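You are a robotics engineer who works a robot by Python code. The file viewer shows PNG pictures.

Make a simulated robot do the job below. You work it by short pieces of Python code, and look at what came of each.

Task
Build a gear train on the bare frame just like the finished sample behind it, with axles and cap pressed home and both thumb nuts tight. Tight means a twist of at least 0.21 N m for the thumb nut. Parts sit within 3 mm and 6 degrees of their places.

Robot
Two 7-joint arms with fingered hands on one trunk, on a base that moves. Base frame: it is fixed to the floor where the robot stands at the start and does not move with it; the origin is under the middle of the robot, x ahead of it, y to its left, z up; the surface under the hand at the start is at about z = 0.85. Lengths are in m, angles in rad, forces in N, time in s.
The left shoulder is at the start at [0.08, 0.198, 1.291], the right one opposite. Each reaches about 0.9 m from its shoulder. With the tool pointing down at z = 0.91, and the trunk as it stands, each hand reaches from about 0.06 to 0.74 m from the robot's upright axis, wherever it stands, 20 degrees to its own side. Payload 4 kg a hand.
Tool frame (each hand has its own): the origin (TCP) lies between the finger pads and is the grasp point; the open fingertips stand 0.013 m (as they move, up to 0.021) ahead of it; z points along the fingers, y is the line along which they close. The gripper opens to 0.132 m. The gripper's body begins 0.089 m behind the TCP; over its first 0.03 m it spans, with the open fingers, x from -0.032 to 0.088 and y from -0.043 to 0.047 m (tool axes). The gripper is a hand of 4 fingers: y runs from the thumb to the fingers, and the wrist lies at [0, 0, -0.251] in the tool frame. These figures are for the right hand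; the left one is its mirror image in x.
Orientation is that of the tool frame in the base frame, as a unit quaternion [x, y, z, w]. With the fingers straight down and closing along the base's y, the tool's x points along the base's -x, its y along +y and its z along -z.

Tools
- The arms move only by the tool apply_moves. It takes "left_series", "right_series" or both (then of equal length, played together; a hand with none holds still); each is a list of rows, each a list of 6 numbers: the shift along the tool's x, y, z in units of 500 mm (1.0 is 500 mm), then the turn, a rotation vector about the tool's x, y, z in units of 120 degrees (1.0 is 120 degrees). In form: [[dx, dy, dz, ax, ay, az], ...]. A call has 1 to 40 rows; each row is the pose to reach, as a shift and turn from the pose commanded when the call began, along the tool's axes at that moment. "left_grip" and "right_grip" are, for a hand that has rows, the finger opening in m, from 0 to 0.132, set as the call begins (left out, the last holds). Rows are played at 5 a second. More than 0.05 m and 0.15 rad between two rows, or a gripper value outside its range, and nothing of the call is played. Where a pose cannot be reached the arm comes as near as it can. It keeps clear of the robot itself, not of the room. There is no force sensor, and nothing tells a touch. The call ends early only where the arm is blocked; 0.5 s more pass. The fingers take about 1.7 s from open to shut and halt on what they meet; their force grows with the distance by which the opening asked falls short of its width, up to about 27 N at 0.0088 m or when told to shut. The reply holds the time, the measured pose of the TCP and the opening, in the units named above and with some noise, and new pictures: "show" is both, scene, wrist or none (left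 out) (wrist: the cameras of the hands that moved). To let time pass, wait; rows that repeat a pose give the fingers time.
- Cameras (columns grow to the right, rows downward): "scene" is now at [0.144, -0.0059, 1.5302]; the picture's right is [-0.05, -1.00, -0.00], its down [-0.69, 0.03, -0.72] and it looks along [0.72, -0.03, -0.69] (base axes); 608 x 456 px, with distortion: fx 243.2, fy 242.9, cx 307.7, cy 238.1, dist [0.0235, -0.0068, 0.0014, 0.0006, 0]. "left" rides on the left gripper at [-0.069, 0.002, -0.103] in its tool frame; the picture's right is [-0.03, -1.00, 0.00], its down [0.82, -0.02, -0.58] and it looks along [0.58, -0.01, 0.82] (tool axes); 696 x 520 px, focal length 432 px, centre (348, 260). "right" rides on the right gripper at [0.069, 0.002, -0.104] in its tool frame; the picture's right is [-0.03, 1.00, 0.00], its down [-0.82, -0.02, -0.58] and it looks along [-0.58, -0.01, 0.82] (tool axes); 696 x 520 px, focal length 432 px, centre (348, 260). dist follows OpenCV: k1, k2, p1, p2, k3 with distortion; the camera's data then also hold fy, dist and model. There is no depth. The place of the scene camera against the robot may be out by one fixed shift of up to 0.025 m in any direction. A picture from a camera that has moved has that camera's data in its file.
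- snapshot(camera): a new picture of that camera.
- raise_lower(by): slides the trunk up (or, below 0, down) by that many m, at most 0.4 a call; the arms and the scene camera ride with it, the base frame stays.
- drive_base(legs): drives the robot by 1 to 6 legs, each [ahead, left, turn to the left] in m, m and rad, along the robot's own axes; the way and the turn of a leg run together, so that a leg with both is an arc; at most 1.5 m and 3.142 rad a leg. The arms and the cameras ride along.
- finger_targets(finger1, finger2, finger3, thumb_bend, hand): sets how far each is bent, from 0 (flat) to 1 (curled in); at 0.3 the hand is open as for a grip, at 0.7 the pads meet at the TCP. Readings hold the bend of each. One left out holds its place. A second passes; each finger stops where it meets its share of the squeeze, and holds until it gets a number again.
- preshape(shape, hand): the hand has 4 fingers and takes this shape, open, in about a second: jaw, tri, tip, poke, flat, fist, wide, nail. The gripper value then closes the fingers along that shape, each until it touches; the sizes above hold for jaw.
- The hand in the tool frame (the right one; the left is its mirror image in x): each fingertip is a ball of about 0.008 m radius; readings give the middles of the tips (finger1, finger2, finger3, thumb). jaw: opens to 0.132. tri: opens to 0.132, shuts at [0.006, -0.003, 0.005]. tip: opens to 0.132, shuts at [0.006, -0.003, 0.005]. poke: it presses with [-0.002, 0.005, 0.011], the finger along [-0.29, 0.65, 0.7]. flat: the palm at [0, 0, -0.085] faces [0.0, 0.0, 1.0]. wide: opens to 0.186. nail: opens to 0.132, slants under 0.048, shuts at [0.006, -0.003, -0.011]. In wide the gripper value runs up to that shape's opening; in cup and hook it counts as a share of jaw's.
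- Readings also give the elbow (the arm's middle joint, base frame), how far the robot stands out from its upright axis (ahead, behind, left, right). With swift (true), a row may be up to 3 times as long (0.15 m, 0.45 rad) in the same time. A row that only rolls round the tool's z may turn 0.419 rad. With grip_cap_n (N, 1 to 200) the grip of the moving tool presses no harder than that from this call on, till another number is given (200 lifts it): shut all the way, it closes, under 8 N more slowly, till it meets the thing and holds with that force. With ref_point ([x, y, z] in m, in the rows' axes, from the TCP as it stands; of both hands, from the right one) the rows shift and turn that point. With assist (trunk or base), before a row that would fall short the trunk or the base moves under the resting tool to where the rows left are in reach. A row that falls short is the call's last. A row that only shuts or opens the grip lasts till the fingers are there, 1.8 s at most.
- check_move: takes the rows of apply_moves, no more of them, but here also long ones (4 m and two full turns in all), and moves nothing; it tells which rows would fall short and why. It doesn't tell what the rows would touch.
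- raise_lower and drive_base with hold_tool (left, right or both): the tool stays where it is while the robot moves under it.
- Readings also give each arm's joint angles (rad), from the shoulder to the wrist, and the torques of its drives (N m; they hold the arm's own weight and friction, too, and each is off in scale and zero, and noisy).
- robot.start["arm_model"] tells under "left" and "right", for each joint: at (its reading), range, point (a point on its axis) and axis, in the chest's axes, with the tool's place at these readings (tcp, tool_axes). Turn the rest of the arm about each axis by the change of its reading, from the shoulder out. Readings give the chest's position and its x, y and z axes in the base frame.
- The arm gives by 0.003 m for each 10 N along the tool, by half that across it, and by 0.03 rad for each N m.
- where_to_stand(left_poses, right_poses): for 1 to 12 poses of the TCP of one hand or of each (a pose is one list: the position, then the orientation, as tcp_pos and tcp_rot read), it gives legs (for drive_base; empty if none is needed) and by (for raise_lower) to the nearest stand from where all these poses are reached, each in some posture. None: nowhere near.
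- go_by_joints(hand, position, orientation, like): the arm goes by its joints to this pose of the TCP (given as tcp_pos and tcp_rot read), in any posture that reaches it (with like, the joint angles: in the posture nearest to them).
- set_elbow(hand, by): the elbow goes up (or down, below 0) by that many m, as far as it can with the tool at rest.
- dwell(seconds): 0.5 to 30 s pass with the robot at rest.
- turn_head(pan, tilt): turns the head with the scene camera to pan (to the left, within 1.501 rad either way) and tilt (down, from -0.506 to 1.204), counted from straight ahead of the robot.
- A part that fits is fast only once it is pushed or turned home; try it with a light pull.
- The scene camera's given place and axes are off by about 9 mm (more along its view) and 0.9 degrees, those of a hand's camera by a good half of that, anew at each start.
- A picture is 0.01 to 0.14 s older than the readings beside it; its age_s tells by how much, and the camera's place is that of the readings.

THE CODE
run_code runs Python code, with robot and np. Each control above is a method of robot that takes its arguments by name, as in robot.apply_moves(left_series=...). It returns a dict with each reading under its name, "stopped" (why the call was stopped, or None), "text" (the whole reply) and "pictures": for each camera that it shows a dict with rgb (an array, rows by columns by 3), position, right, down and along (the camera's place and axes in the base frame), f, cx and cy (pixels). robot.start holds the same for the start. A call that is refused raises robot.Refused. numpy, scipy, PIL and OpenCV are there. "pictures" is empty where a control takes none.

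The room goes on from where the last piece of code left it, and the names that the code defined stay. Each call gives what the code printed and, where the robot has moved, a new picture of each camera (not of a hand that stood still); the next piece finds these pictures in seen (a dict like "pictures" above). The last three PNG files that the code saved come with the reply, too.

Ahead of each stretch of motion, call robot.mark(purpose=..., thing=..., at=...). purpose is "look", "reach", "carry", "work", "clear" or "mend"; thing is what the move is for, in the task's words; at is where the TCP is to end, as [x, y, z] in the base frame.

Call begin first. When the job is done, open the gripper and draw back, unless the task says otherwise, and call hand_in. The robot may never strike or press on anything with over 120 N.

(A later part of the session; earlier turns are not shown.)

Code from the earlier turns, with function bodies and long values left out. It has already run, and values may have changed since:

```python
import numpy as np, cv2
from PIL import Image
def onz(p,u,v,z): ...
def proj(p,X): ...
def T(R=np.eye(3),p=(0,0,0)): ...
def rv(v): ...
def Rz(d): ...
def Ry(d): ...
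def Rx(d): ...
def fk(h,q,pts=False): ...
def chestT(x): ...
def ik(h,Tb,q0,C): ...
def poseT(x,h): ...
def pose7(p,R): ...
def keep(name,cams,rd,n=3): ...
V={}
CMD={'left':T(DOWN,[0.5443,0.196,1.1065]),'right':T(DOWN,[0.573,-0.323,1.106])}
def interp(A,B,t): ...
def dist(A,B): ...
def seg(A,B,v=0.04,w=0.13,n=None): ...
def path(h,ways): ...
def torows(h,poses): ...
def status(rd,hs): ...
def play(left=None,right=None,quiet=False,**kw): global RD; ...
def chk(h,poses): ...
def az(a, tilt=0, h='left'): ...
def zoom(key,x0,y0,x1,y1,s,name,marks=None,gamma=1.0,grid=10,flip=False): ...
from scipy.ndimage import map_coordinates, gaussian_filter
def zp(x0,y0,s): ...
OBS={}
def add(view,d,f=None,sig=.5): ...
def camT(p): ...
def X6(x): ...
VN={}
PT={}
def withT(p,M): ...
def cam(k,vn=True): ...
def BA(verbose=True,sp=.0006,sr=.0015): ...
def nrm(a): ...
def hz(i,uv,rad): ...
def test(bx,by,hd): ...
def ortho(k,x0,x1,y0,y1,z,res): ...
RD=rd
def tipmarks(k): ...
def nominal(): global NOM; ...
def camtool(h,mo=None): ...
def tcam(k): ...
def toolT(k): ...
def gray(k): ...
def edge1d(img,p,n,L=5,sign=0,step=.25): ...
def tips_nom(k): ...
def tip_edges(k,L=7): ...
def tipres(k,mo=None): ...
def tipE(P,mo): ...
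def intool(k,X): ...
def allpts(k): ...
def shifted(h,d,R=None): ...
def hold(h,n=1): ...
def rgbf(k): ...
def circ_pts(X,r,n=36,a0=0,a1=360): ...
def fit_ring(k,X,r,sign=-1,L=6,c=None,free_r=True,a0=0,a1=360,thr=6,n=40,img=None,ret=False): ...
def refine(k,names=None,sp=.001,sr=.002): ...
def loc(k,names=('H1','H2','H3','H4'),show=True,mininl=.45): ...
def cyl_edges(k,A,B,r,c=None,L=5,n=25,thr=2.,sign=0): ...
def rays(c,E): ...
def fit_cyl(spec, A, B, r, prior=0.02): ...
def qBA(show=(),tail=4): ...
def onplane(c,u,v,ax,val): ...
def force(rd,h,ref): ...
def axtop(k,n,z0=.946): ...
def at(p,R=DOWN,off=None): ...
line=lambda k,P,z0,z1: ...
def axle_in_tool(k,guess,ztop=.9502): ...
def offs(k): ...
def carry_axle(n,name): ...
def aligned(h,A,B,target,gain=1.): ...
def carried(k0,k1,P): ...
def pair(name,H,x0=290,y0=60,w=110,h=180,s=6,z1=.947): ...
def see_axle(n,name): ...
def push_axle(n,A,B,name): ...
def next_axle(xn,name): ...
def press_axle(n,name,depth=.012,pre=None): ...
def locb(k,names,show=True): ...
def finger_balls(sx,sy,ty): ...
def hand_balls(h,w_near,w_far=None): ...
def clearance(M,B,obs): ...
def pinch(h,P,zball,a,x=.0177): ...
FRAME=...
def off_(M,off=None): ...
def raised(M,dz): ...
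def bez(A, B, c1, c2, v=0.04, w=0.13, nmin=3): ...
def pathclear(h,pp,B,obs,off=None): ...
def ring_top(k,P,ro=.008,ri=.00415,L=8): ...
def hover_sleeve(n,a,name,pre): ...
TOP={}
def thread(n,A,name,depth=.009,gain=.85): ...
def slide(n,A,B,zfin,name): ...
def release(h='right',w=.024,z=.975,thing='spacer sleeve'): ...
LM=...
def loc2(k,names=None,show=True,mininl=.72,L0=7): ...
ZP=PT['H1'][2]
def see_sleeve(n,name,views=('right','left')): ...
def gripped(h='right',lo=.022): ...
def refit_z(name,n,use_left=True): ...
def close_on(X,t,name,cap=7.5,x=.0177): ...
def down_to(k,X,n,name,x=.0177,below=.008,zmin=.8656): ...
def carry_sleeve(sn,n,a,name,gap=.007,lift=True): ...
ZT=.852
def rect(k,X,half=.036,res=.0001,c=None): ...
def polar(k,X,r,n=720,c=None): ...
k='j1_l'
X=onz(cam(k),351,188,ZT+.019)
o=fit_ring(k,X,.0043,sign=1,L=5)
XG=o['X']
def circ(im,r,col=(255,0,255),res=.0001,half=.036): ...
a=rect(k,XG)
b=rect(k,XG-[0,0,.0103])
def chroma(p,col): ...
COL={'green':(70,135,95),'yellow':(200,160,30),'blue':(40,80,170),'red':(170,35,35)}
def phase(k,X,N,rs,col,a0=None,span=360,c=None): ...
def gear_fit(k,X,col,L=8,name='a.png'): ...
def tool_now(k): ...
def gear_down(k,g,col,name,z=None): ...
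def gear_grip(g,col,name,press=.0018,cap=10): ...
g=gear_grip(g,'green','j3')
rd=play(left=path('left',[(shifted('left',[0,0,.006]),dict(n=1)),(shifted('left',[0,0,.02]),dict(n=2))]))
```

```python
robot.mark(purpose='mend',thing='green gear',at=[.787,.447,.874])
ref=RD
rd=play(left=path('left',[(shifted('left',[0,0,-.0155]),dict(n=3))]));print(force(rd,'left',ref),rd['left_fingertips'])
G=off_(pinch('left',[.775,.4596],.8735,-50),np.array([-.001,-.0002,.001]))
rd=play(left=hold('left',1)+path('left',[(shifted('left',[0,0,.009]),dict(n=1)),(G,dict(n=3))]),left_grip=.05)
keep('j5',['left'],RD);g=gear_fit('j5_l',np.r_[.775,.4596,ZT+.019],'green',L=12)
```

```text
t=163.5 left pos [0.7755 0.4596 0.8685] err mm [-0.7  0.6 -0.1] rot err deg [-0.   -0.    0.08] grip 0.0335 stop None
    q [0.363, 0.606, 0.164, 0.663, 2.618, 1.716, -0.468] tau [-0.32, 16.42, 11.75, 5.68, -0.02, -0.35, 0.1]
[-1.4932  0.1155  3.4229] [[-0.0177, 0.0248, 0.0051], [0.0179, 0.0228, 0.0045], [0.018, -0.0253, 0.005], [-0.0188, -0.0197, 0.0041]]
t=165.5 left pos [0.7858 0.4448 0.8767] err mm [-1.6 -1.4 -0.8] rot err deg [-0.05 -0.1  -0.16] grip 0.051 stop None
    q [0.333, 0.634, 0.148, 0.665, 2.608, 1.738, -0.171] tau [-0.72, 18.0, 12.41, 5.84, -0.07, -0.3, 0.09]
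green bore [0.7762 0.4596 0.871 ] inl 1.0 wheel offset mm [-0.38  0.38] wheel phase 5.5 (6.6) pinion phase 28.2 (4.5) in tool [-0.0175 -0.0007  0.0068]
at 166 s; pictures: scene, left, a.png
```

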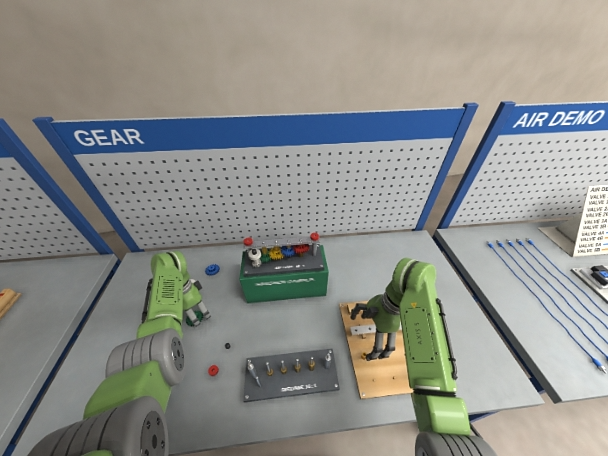

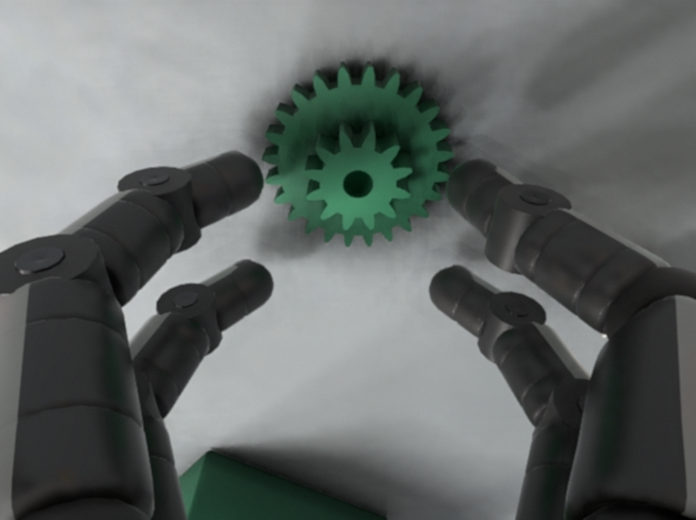

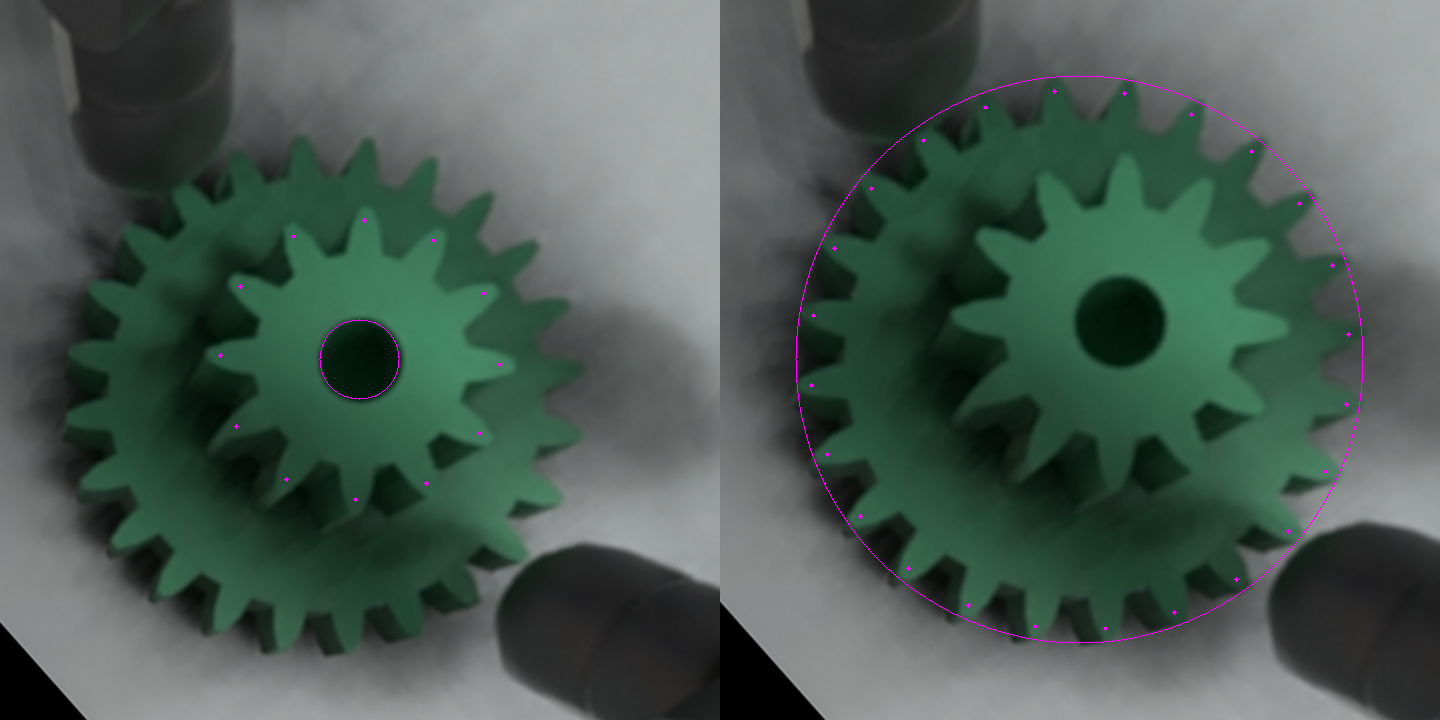

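```python
def yaw_about(h,P,deg,d=(0,0,0)):
    return T(p=np.array(P)+np.array(d,float))@T(Rz(deg))@T(p=-np.array(P))@CMD[h]
def azim(M,h='left'):
    x=M[:3,0]*(1 if h=='left' else -1);return np.degrees(np.arctan2(x[1],x[0]))
def pinion_down(k,g,col,name):
    M=toolT(k);dy=(g['pp']+15-90-azim(M)+15)%30-15;now=(M@[-.0178,0,0,1])[:3];d=g['X']-now;d[2]=ZT+.008+.0133-tool_now(k)[2,3];print('move',d,'yaw',dy);assert nrm(d[:2])<.015
    G=yaw_about('left',now,dy,d);ref=RD
    ways=[(raised(G,.016),dict(v=.02))] if d[2]<-.02 else []
    play(left=path('left',ways+[(raised(G,.003),dict(n=1 if ways else 2)),(G,dict(n=1))]),left_grip=.036);print('F',force(RD,'left',ref),RD['left_fingertips'])
    keep(name,['left'],RD);g=gear_fit(name+'_l',g['X'],col);print('tool z',tool_now(name+'_l')[2,3]);return g
g=pinion_down('j5_l',g,'green','j6')
g=gear_grip(g,'green','j7',press=.001,cap=7.5)
```

```text
move [ 0.0007  0.0002 -0.0041] yaw 3.4477034065521153
t=166.6 left pos [0.7865 0.4475 0.8722] err mm [-2.4  0.3 -1.2] rot err deg [-0.06  0.15  0.03] grip 0.0333 stop None
    q [0.335, 0.67, 0.113, 0.634, 2.623, 1.703, -0.096] tau [0.05, 17.23, 12.79, 6.33, -0.2, -0.14, 0.1]
F [ 1.7014 -0.7334 -1.2051] [[-0.0181, 0.0207, 0.004], [0.0183, 0.0202, 0.0031], [0.0184, -0.0203, 0.0045], [-0.019, -0.0223, 0.0042]]
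green bore [0.776  0.4593 0.871 ] inl 0.725 wheel offset mm [-0.62  0.57] wheel phase 5.0 (5.3) pinion phase 28.0 (3.3) in tool [-0.0173 -0.0002  0.0029]
tool z 0.8732034105124915
t=168.2 left pos [0.7867 0.4476 0.8719] err mm [-2.2  0.4 -0.5] rot err deg [-0.06  0.15 -0.12] grip 0.0145 stop None
    q [0.333, 0.674, 0.11, 0.63, 2.623, 1.698, -0.094] tau [-0.03, 16.21, 11.22, 5.59, -0.06, -0.02, 0.03]
F [0.0892 0.2838 2.35  ] [[-0.0184, 0.0229, 0.005], [0.0173, 0.0062, 0.0055], [0.0177, -0.0061, 0.0053], [-0.019, -0.0212, 0.0062]]
green bore [0.7757 0.4596 0.871 ] inl 0.8 wheel offset mm [-0.52  0.59] wheel phase 5.7 (5.1) pinion phase 28.2 (3.9) in tool [-0.0178 -0.      0.0024]
at 168 s; pictures: scene, left, a.png
```

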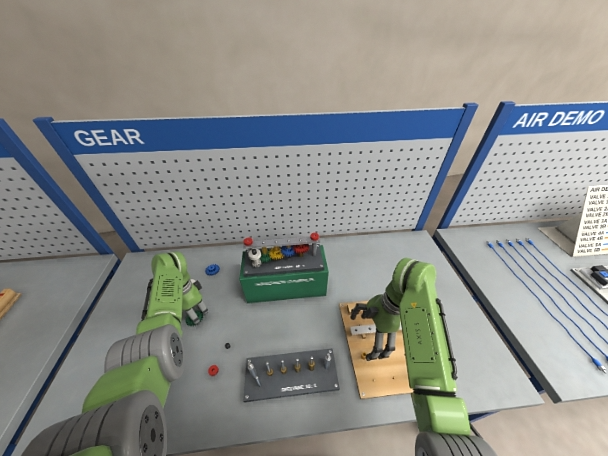

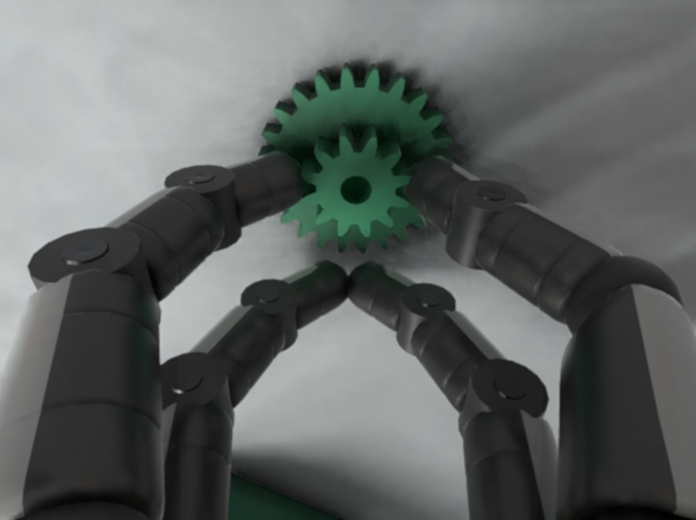

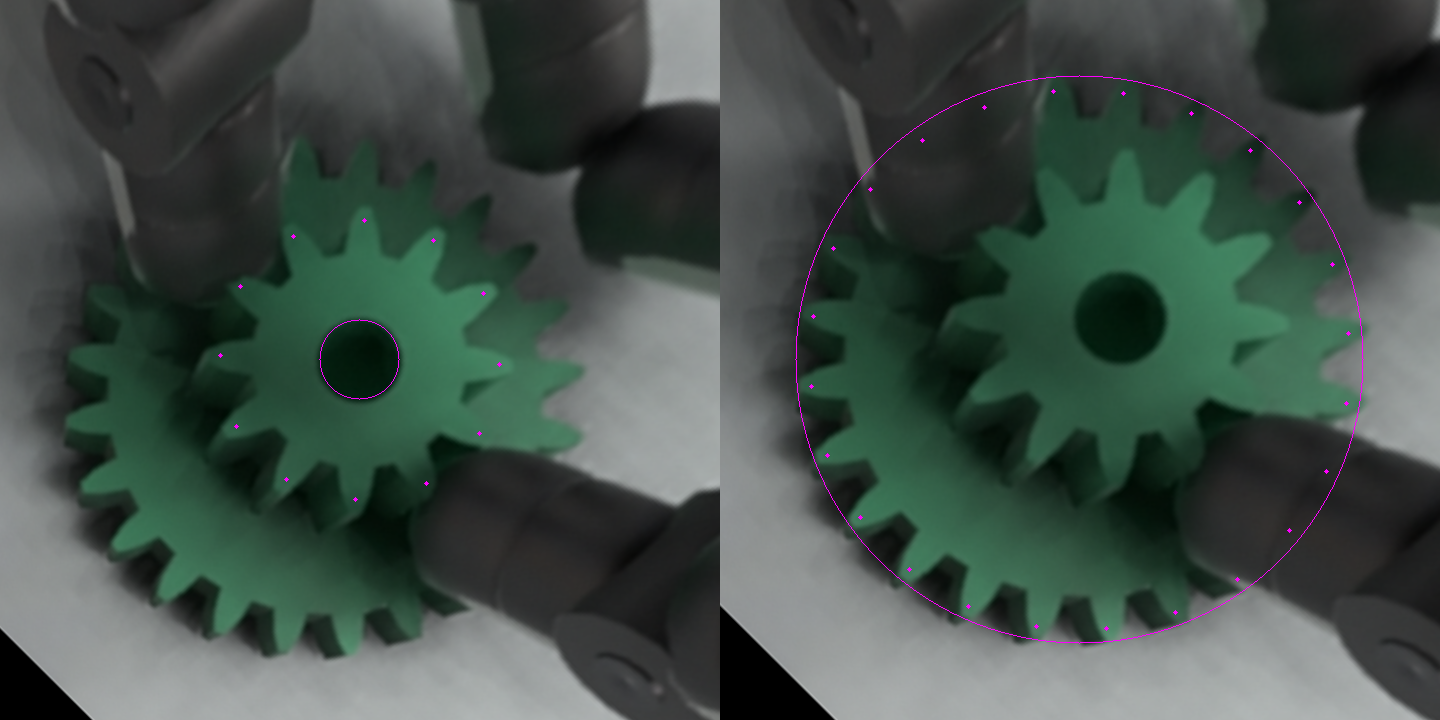

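```python
robot.mark(purpose='carry',thing='green gear',at=[PT['H1'][0]+.016,PT['H1'][1]-.007,.898])
rd=play(left=[shifted('left',[0,0,z]) for z in(.0005,.001,.002,.005,.010,.018)],left_grip=0.0,grip_cap_n=10);print(rd['left_fingertips'])
keep('j8',['left','right'],RD);g2=gear_fit('j8_l',(toolT('j8_l')@np.r_[g['t'],1])[:3],'green')
zoom('j8_r',130,370,270,490,8,'b.png')
```

```text
t=169.8 left pos [0.7869 0.4469 0.8887] err mm [-2.  -0.3 -1.7] rot err deg [0.05 0.11 0.03] grip 0.0158 stop None
    q [0.333, 0.616, 0.178, 0.691, 2.583, 1.792, -0.136] tau [-1.12, 18.03, 13.13, 6.18, 0.07, -0.31, 0.05]
[[-0.0184, 0.0201, 0.0051], [0.0179, 0.0065, 0.0039], [0.0176, -0.0042, 0.005], [-0.018, -0.0191, 0.0051]]
green bore [0.7739 0.4599 0.8879] inl 0.975 wheel offset mm [-0.53  0.63] wheel phase 6.1 (4.8) pinion phase 28.7 (4.1) in tool [-0.0183  0.0003  0.0024]
at 170 s; pictures: scene, left, a.png, b.png
```

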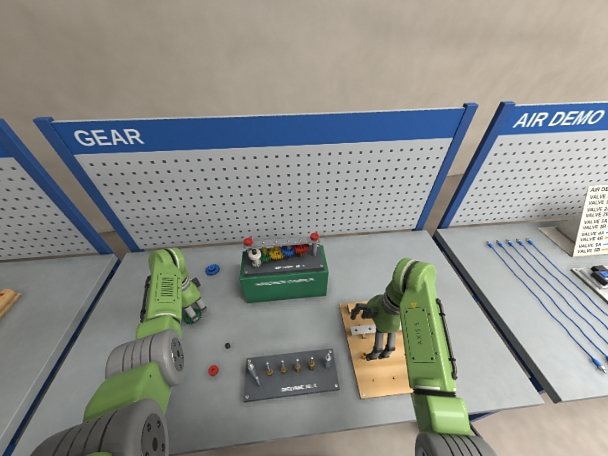

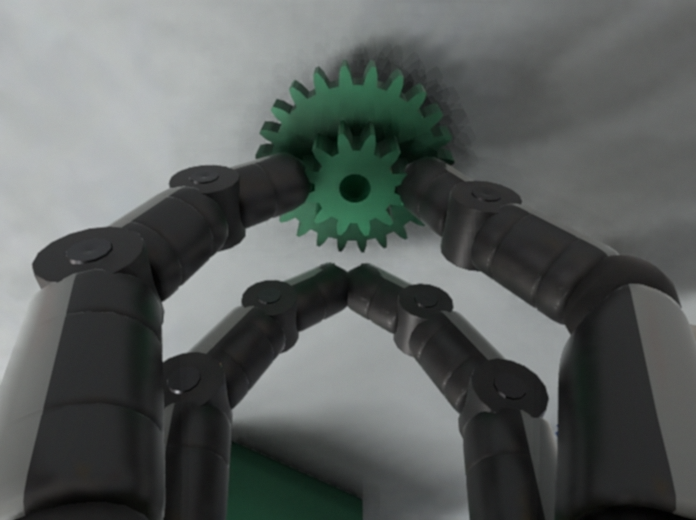

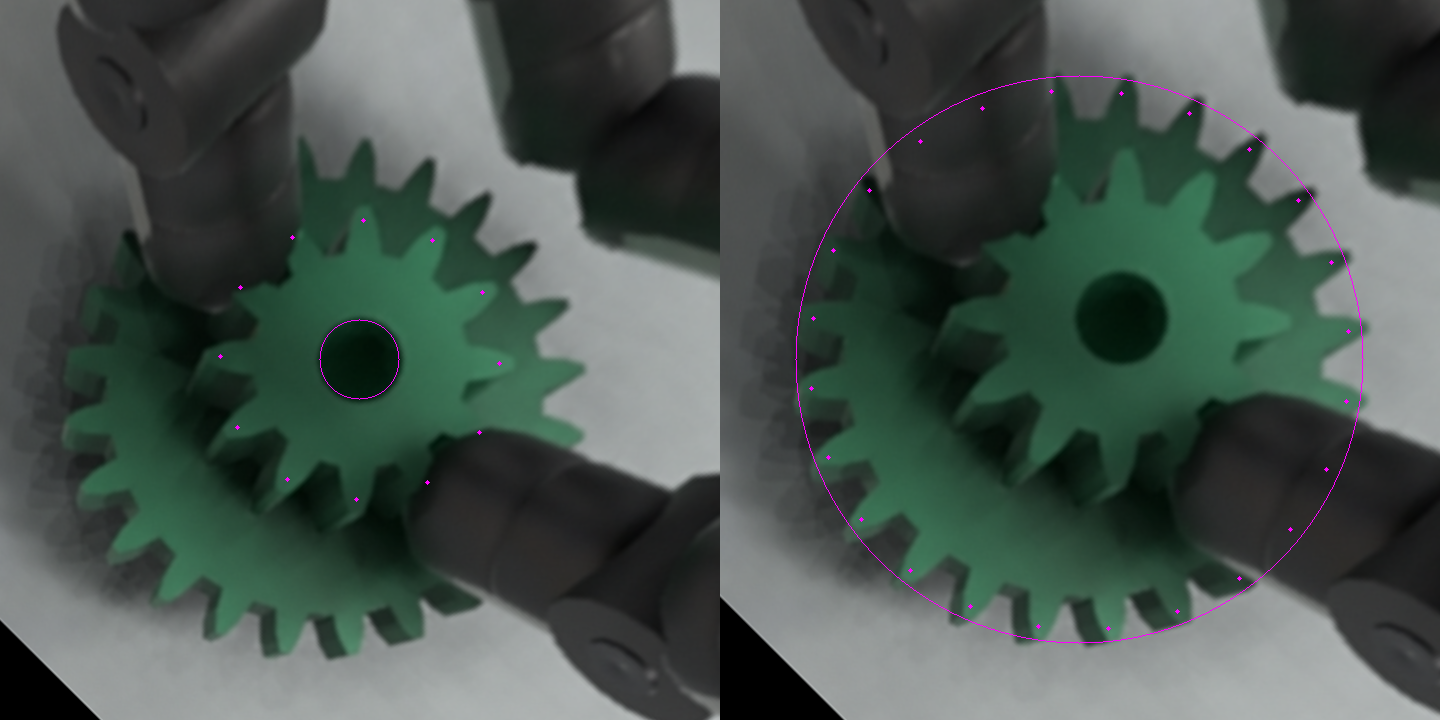

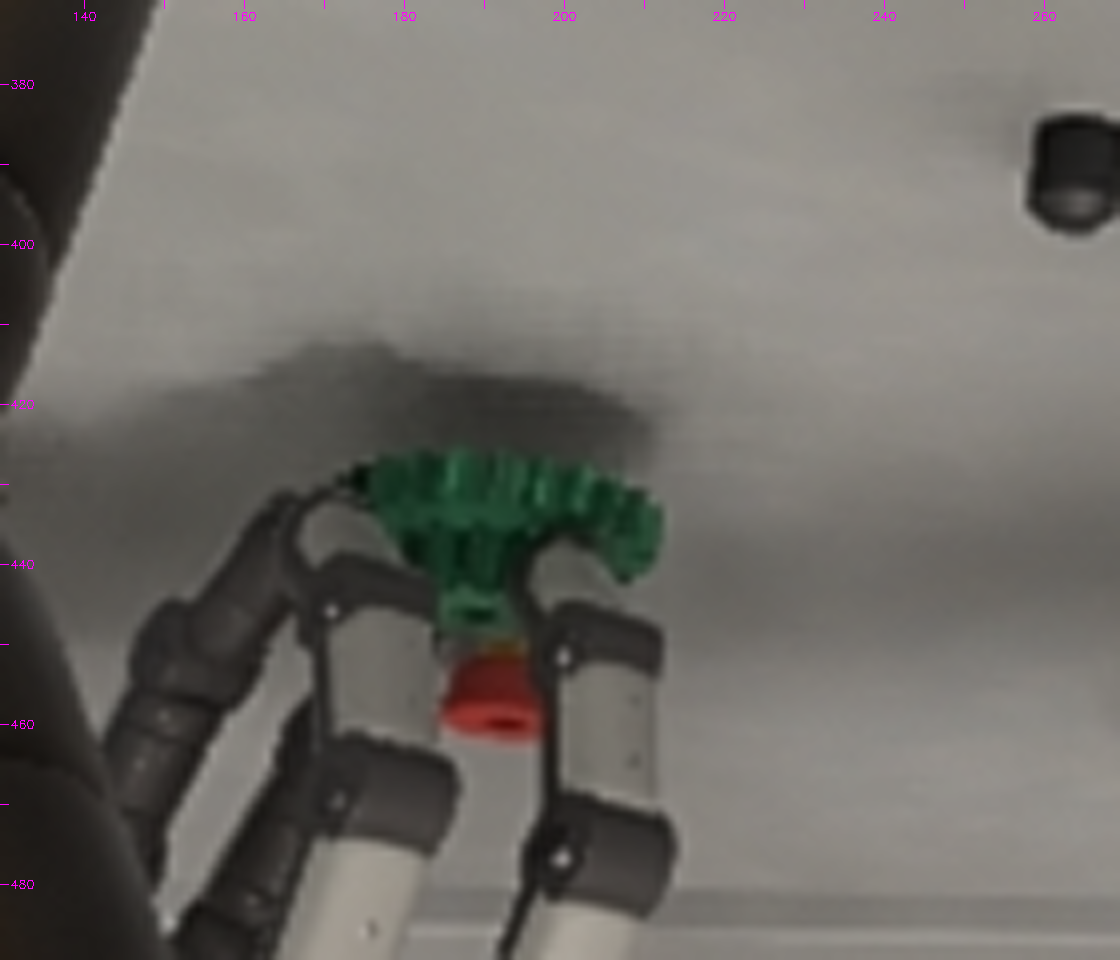

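```python
for i,n in enumerate(('H1','H2','H3','H4')):
    zb=ZP+.01*(i+1)+.0165;ob={k:v for k,v in FRAME.items() if k not in(n,'s'+n[1])};row=[]
    if i: ob['pinion']=(*PT[f'H{i}'][:2],.0153,ZP+.01*i+.019)
    for a in(-34,-31,-28,-25,-22,-19,-16,20,23,26,29,32,35,38,41):
        M=pinch('left',PT[n],zb,a);c_=min(clearance(M,hand_balls('left',.025,0),ob),clearance(M,hand_balls('left',.036),ob));row.append(f'{a}:{c_[0]*1000:.1f}{c_[1]}')
    print(n,' '.join(row))
OFFL=np.array([-.001,0,-.0005]);GH=dict(t=g2['t'],col='green')
def carry_gear(n,a,name,gap=.007,c1=None,extra=None):
    t=GH['t'];R=az(a);G=off_(T(R,TOP[n]+[0,0,gap]-R@(t+[0,0,.019])),OFFL);U=CMD['left'];d=G[:3,3]-U[:3,3]
    pp=bez(U,G,c1 if c1 is not None else [0,0,d[2]+.04],[-d[0]*.2,-d[1]*.2,.04])
    Bs=np.vstack([hand_balls('left',.025,0),[[t[0]+.0245*np.cos(q),t[1]+.0245*np.sin(q),t[2]+.015,.004] for q in np.linspace(0,6.28,30)]])
    c=pathclear('left',pp[:-1],Bs,{**FRAME,**(extra or {})},OFFL);print('path clearance',c);assert c[0]>.003
    r=robot.check_move(left_series=torows('left',pp))['text'];assert 'every row' in r,r
    rd=play(left=pp);print(rd['left_fingertips']);return see_gear(n,name)
def see_gear(n,name,L=8,other=True):
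    keep(name,['left','right'] if other else ['left'],RD,n=4);kl,kr=name+'_l',name+'_r';loc2(kl,[m for m in LM if m!='T'+n[1]],mininl=.65)
    M=toolT(kl);g=gear_fit(kl,(M@np.r_[GH['t'],1])[:3],GH['col'],L=L,name='b.png');B=g['X'];A=B+M[:3,2]*.019
    print('tool',M[:3,3],'off',offs(kl),'az',round(azim(M),1),'bottom err mm',(A-TOP[n])*1000)
    lm=[(proj(cam(kl),[PT[m] for m in LM]),(255,0,0)),line(kl,PT[n],.867,.947)]
    zoom(kl,0,0,696,400,2,'a.png',marks=lm,gamma=.8)
    if other:
        loc2(kr,['Ffr','Fbr','TR'],show=False,mininl=.6);cr=cam(kr);u=proj(cr,A)[0].astype(int);v0=max(0,min(u[1]-70,520-140))
        zoom(kr,u[0]-70,v0,u[0]+70,v0+140,7,'c.png',marks=[line(kr,PT[n],.867,.947),(proj(cr,circ_pts(A,.0284,48)),(255,0,255)),(proj(cr,circ_pts(B,.0153,24)),(255,0,255))],gamma=.8)
    g['A']=A;return g
OTHER={'wheel':(.887,.494,.022,.915),'cap':(.665,.31,.008,.872),'nut':(.588,.354,.014,.868)}
g=carry_gear('H1',-22.5,'j9',extra=OTHER)
```

```text
H1 -34:-3.1H2 -31:-1.3H2 -28:0.5H2 -25:2.3H2 -22:2.4PL -19:0.2PL -16:-2.1PL 20:-3.9PL 23:-1.6PL 26:0.7PL 29:-1.4PL 32:-3.5PL 35:-5.4PL 38:-7.3PL 41:-9.6PL
H2 -34:-3.0H3 -31:-1.3H3 -28:0.5H3 -25:2.2pinion -22:1.5pinion -19:0.9pinion -16:-0.4H1 20:-2.4H3 23:-0.4H3 26:1.1pinion 29:1.8pinion 32:0.7pinion 35:-0.1pinion 38:-1.2H1 41:-2.9H1
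H3 -34:-2.8H4 -31:-1.0H4 -28:1.0H4 -25:2.2pinion -22:1.5pinion -19:0.9pinion -16:-0.3H2 20:-2.4H4 23:-0.4H4 26:1.1pinion 29:1.8pinion 32:0.7pinion 35:-0.1pinion 38:-0.9H2 41:-2.7H2
H4 -34:-9.0PR -31:-6.7PR -28:-4.8PR -25:-2.5PR -22:-0.1PR -19:0.9pinion -16:-0.2H3 20:-1.7PR 23:0.1PR 26:1.1pinion 29:1.8pinion 32:0.7pinion 35:-0.1pinion 38:-0.3pinion 41:-1.6H3
path clearance (0.0062, 'PLst', 9)
t=173.0 left pos [0.6007 0.1725 0.9746] err mm [-0.1 -0.1 -1.6] rot err deg [-0.09  0.13 -0.23] grip 0.0161 stop None
    q [-0.281, -0.367, 0.819, 1.52, 2.082, 2.597, 0.396] tau [0.23, 7.36, 11.18, 6.1, -0.03, -0.09, 0.05]
[[-0.0184, 0.0201, 0.0051], [0.018, 0.0068, 0.0051], [0.0179, -0.0047, 0.0054], [-0.0184, -0.0197, 0.005]]
j9_l ['TP', 'TL'] res 0.51 vn [-0.7 -0.8 -0.3  0.1 -0.1 -0.9]
green bore [0.5824 0.1795 0.9724] inl 1.0 wheel offset mm [-0.86  0.1 ] wheel phase 0.2 (7.0) pinion phase 23.2 (7.8) in tool [-0.0184 -0.0001  0.0024]
tool [0.5993 0.1723 0.9748] off [-0.0009 -0.0002 -0.0015] az -22.8 bottom err mm [-0.4253  0.132   6.1319]
at 173 s; pictures: scene, left, b.png, a.png, c.png
```

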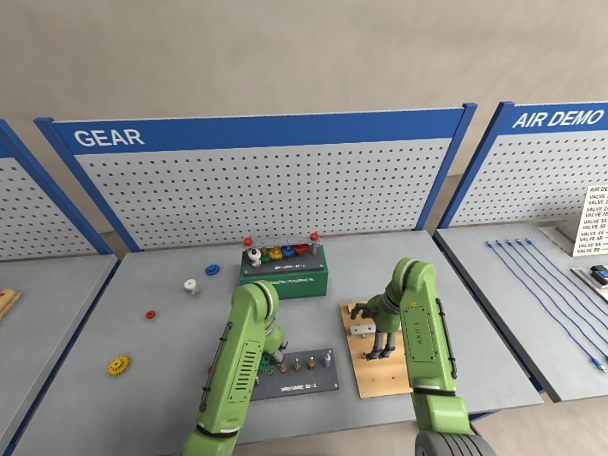

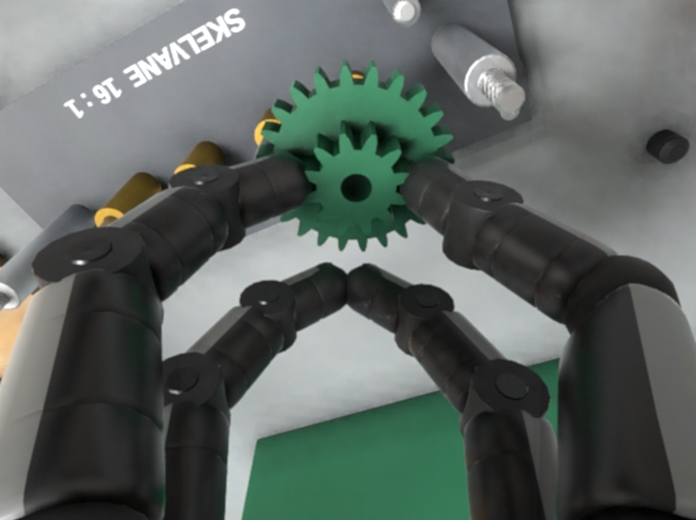

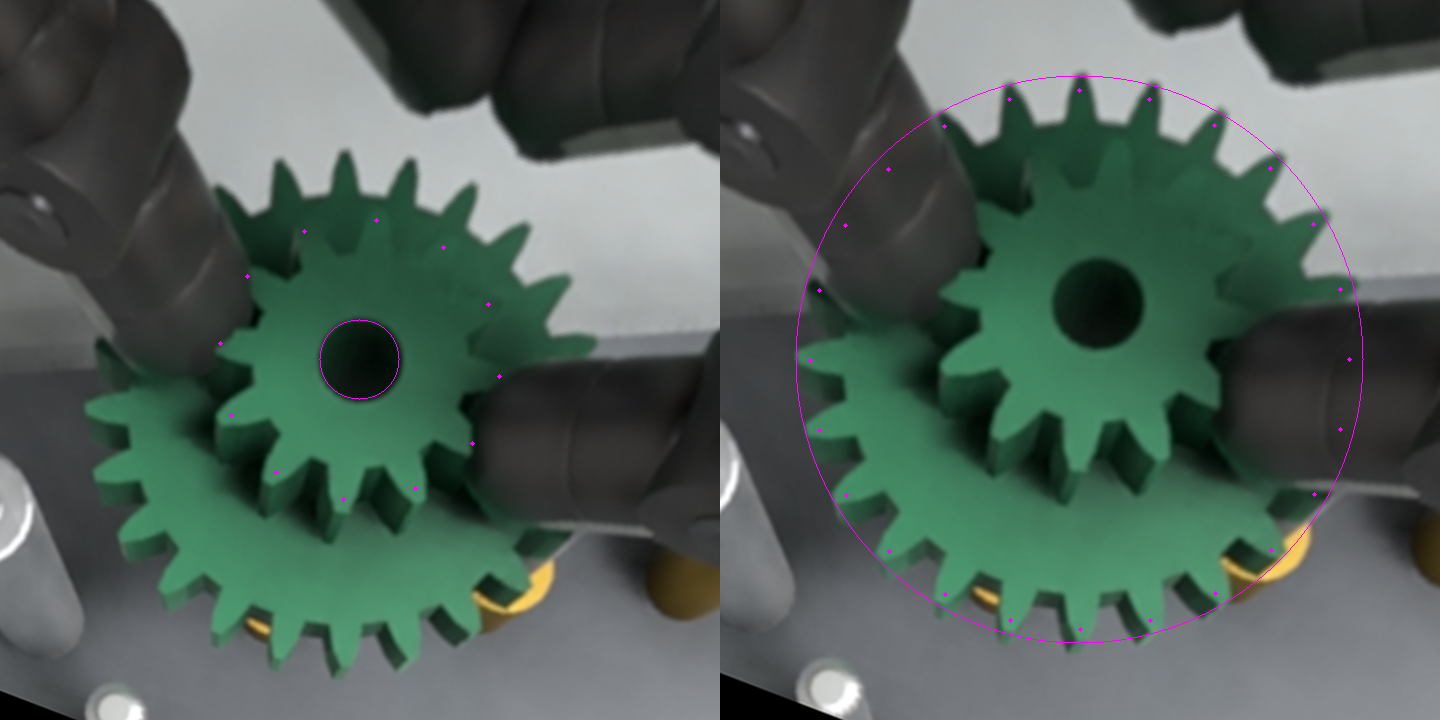

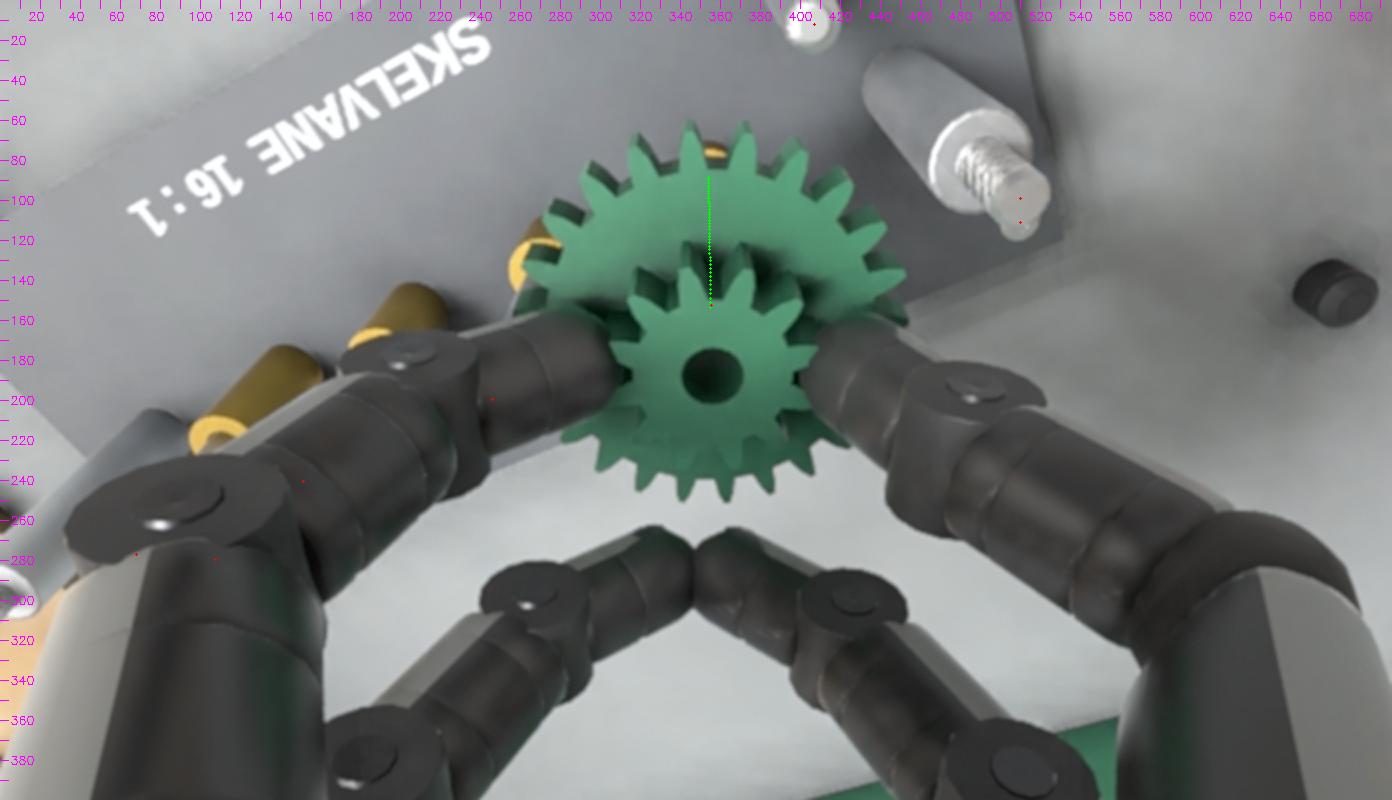

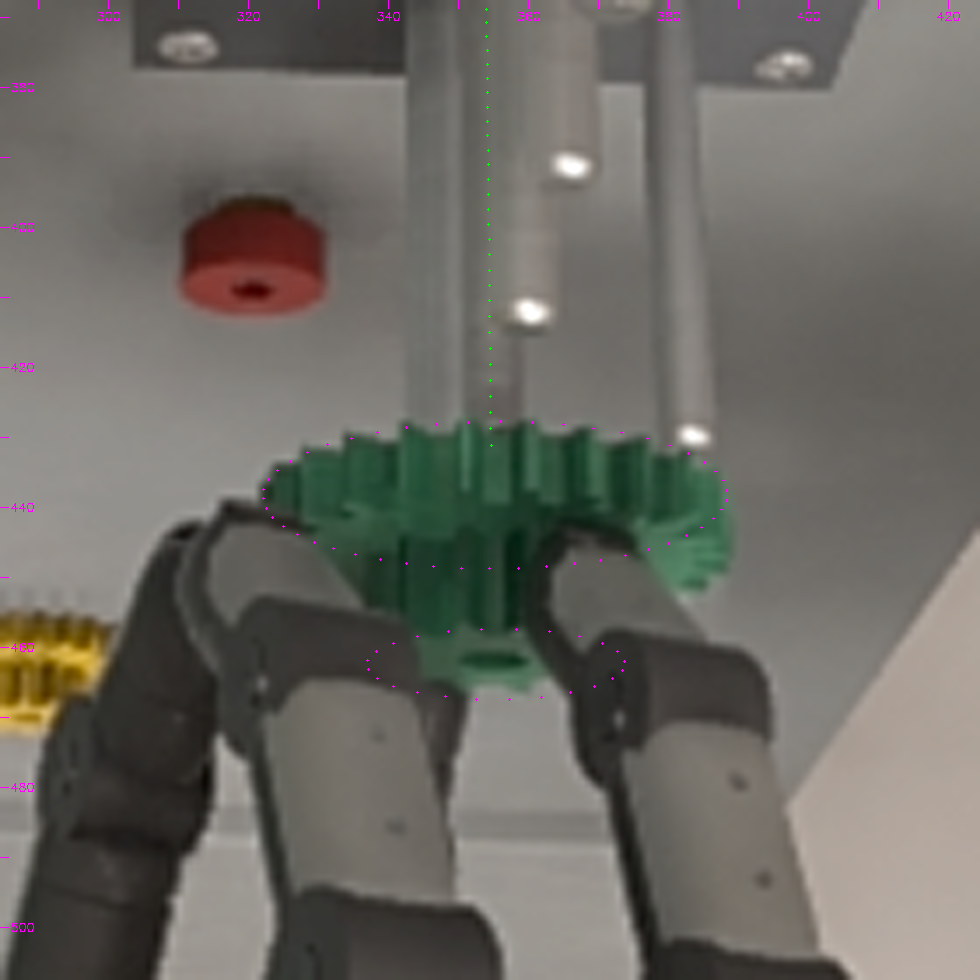

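```python
loc('p0_l',('H1','H2','H3','H4','Ffl'),show=False)
c=cam('p0_l');TX={}
for n,uv in(('X_a',(475,133)),('X_b',(543,131)),('X_c',(612,129))):
    P=onz(c,*uv,ZP);PT[n]=P;TX[n]=rect('p0_l',P,half=.015,res=.00025).mean(2).astype(np.float32)
def loc_text(k):
    got=[]
    for n,tp in TX.items():
        OBS.pop((k,n),None);c=cam(k);u=proj(c,PT[n])[0]
        if not(15<u[0]<680 and 8<u[1]<510): continue
        im=rect(k,PT[n],half=.015,res=.00025).mean(2).astype(np.float32);m=14
        t_=tp[38:-38,m:-m];r=cv2.matchTemplate(im[38-m:-38+m],t_,cv2.TM_CCOEFF_NORMED);i,j=np.unravel_index(r.argmax(),r.shape)
        if r[i,j]<.8 or i in(0,r.shape[0]-1) or j in(0,r.shape[1]-1): continue
        sub=lambda a,b,c_:.5*(a-c_)/(a-2*b+c_)
        di=i+sub(r[i-1,j],r[i,j],r[i+1,j])-m;dj=j+sub(r[i,j-1],r[i,j],r[i,j+1])-m
        OBS[(k,n)]=(*proj(c,PT[n]+[-di*.00025,-dj*.00025,0])[0],.35);got.append((n,round(float(r[i,j]),2),round(-di*.25,2),round(-dj*.25,2)))
    return got
for k in('p2_l','p1_l','f4_r','g4_r','h4_r','i4_r','j9_l'): print(k,loc_text(k))
for key in [k for k in OBS if k[1][:2]=='X_']: OBS.pop(key)
PT['PLs2']=PT['PLs'].copy();LM['PLs2']=(.0075,0);PT['PRs2']=np.r_[PT['TR'][:2],PT['PLs'][2]];LM['PRs2']=(.0075,0)
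_loc2=loc2
def loc2(k,names=None,show=True,mininl=.72,L0=7):
    if loc_text(k): refine(k)
    got=_loc2(k,names,False,mininl,L0);tx=loc_text(k);e=refine(k) if (got or tx) else np.zeros(1)
    if show: print(k,got,[t[0] for t in tx],'res',np.round(np.abs(e).max(),2),'vn',np.round(VN.get(k,0)*1000,1))
k='j9_l';loc2(k,[m for m in LM if m!='T1'],mininl=.65);g=gear_fit(k,g['X'],'green',name=None);g['A']=g['X']+toolT(k)[:3,2]*.019;print((g['A']-TOP['H1'])*1000)
```

```text
p2_l [('X_a', 0.95, np.float64(0.04), np.float64(0.0)), ('X_b', 0.91, np.float64(-0.04), np.float64(0.05)), ('X_c', 0.9, np.float64(0.09), np.float64(0.07))]
p1_l [('X_a', 0.96, np.float64(-0.1), np.float64(0.13)), ('X_b', 0.97, np.float64(-0.17), np.float64(0.11)), ('X_c', 0.97, np.float64(-0.06), np.float64(0.16))]
f4_r []
g4_r [('X_a', 0.93, np.float64(0.09), np.float64(-0.07))]
h4_r [('X_a', 0.94, np.float64(0.07), np.float64(-0.09)), ('X_b', 0.94, np.float64(0.11), np.float64(-0.04))]
i4_r [('X_a', 0.93, np.float64(0.03), np.float64(-0.18)), ('X_b', 0.95, np.float64(0.05), np.float64(-0.15)), ('X_c', 0.95, np.float64(0.12), np.float64(-0.09))]
j9_l [('X_a', 0.99, np.float64(-0.03), np.float64(0.05)), ('X_b', 0.98, np.float64(-0.1), np.float64(0.15)), ('X_c', 0.98, np.float64(-0.12), np.float64(0.23))]
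j9_l ['TP', 'TL', 'PLs2'] ['X_a', 'X_b', 'X_c'] res 1.31 vn [-0.7 -0.7 -0.6 -0.1  0.4 -1.6]
green bore [0.5825 0.1796 0.9724] inl 1.0 wheel offset mm [-0.88  0.1 ] wheel phase 0.2 (7.0) pinion phase 23.3 (7.9) in tool [-0.0183 -0.0001  0.0028]
[-0.282   0.1535  6.1319]
at 173 s; pictures: none, as the robot has not moved
```

```python
GH['t']=g['t']
def thread_gear(n,g,name,depth=.010,gain=.8,yaw=0):
    e=TOP[n]-g['A'];ref=RD
    G=yaw_about('left',g['X'],yaw,[e[0]*gain,e[1]*gain,e[2]+.002]);G2=raised(G,-depth-.002)
    rd=play(left=path('left',[(G,dict(n=2)),(G2,dict(n=3))]));F=force(rd,'left',ref);print('F',F,rd['left_fingertips'])
    return see_gear(n,name),F
g,F=thread_gear('H1',g,'j10')
```

```text
t=174.4 left pos [0.5998 0.1712 0.9588] err mm [-1.2 -1.3 -1.3] rot err deg [-0.09  0.13 -0.23] grip 0.0158 stop None
    q [-0.284, -0.339, 0.744, 1.534, 2.138, 2.527, 0.454] tau [0.17, 7.34, 11.43, 6.48, 0.18, -0.17, 0.09]
F [ 0.8559 -0.0629 -1.3475] [[-0.0184, 0.0201, 0.0051], [0.018, 0.0068, 0.0051], [0.0179, -0.0047, 0.0054], [-0.0184, -0.0197, 0.005]]
j10_l ['TP', 'TL', 'PLs2'] ['X_a', 'X_b', 'X_c'] res 1.55 vn [ 0.1 -0.  -0.1 -0.4  0.3 -0.2]
green bore [0.5827 0.1791 0.957 ] inl 1.0 wheel offset mm [-1.    0.19] wheel phase 0.2 (7.0) pinion phase 23.4 (8.1) in tool [-0.0183 -0.0002  0.0028]
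tool [0.5995 0.1718 0.9597] off [-0.0014 -0.0009 -0.0007] az -22.6 bottom err mm [-0.153  -0.2778 -9.3056]
at 174 s; pictures: scene, left, b.png, a.png, c.png
```

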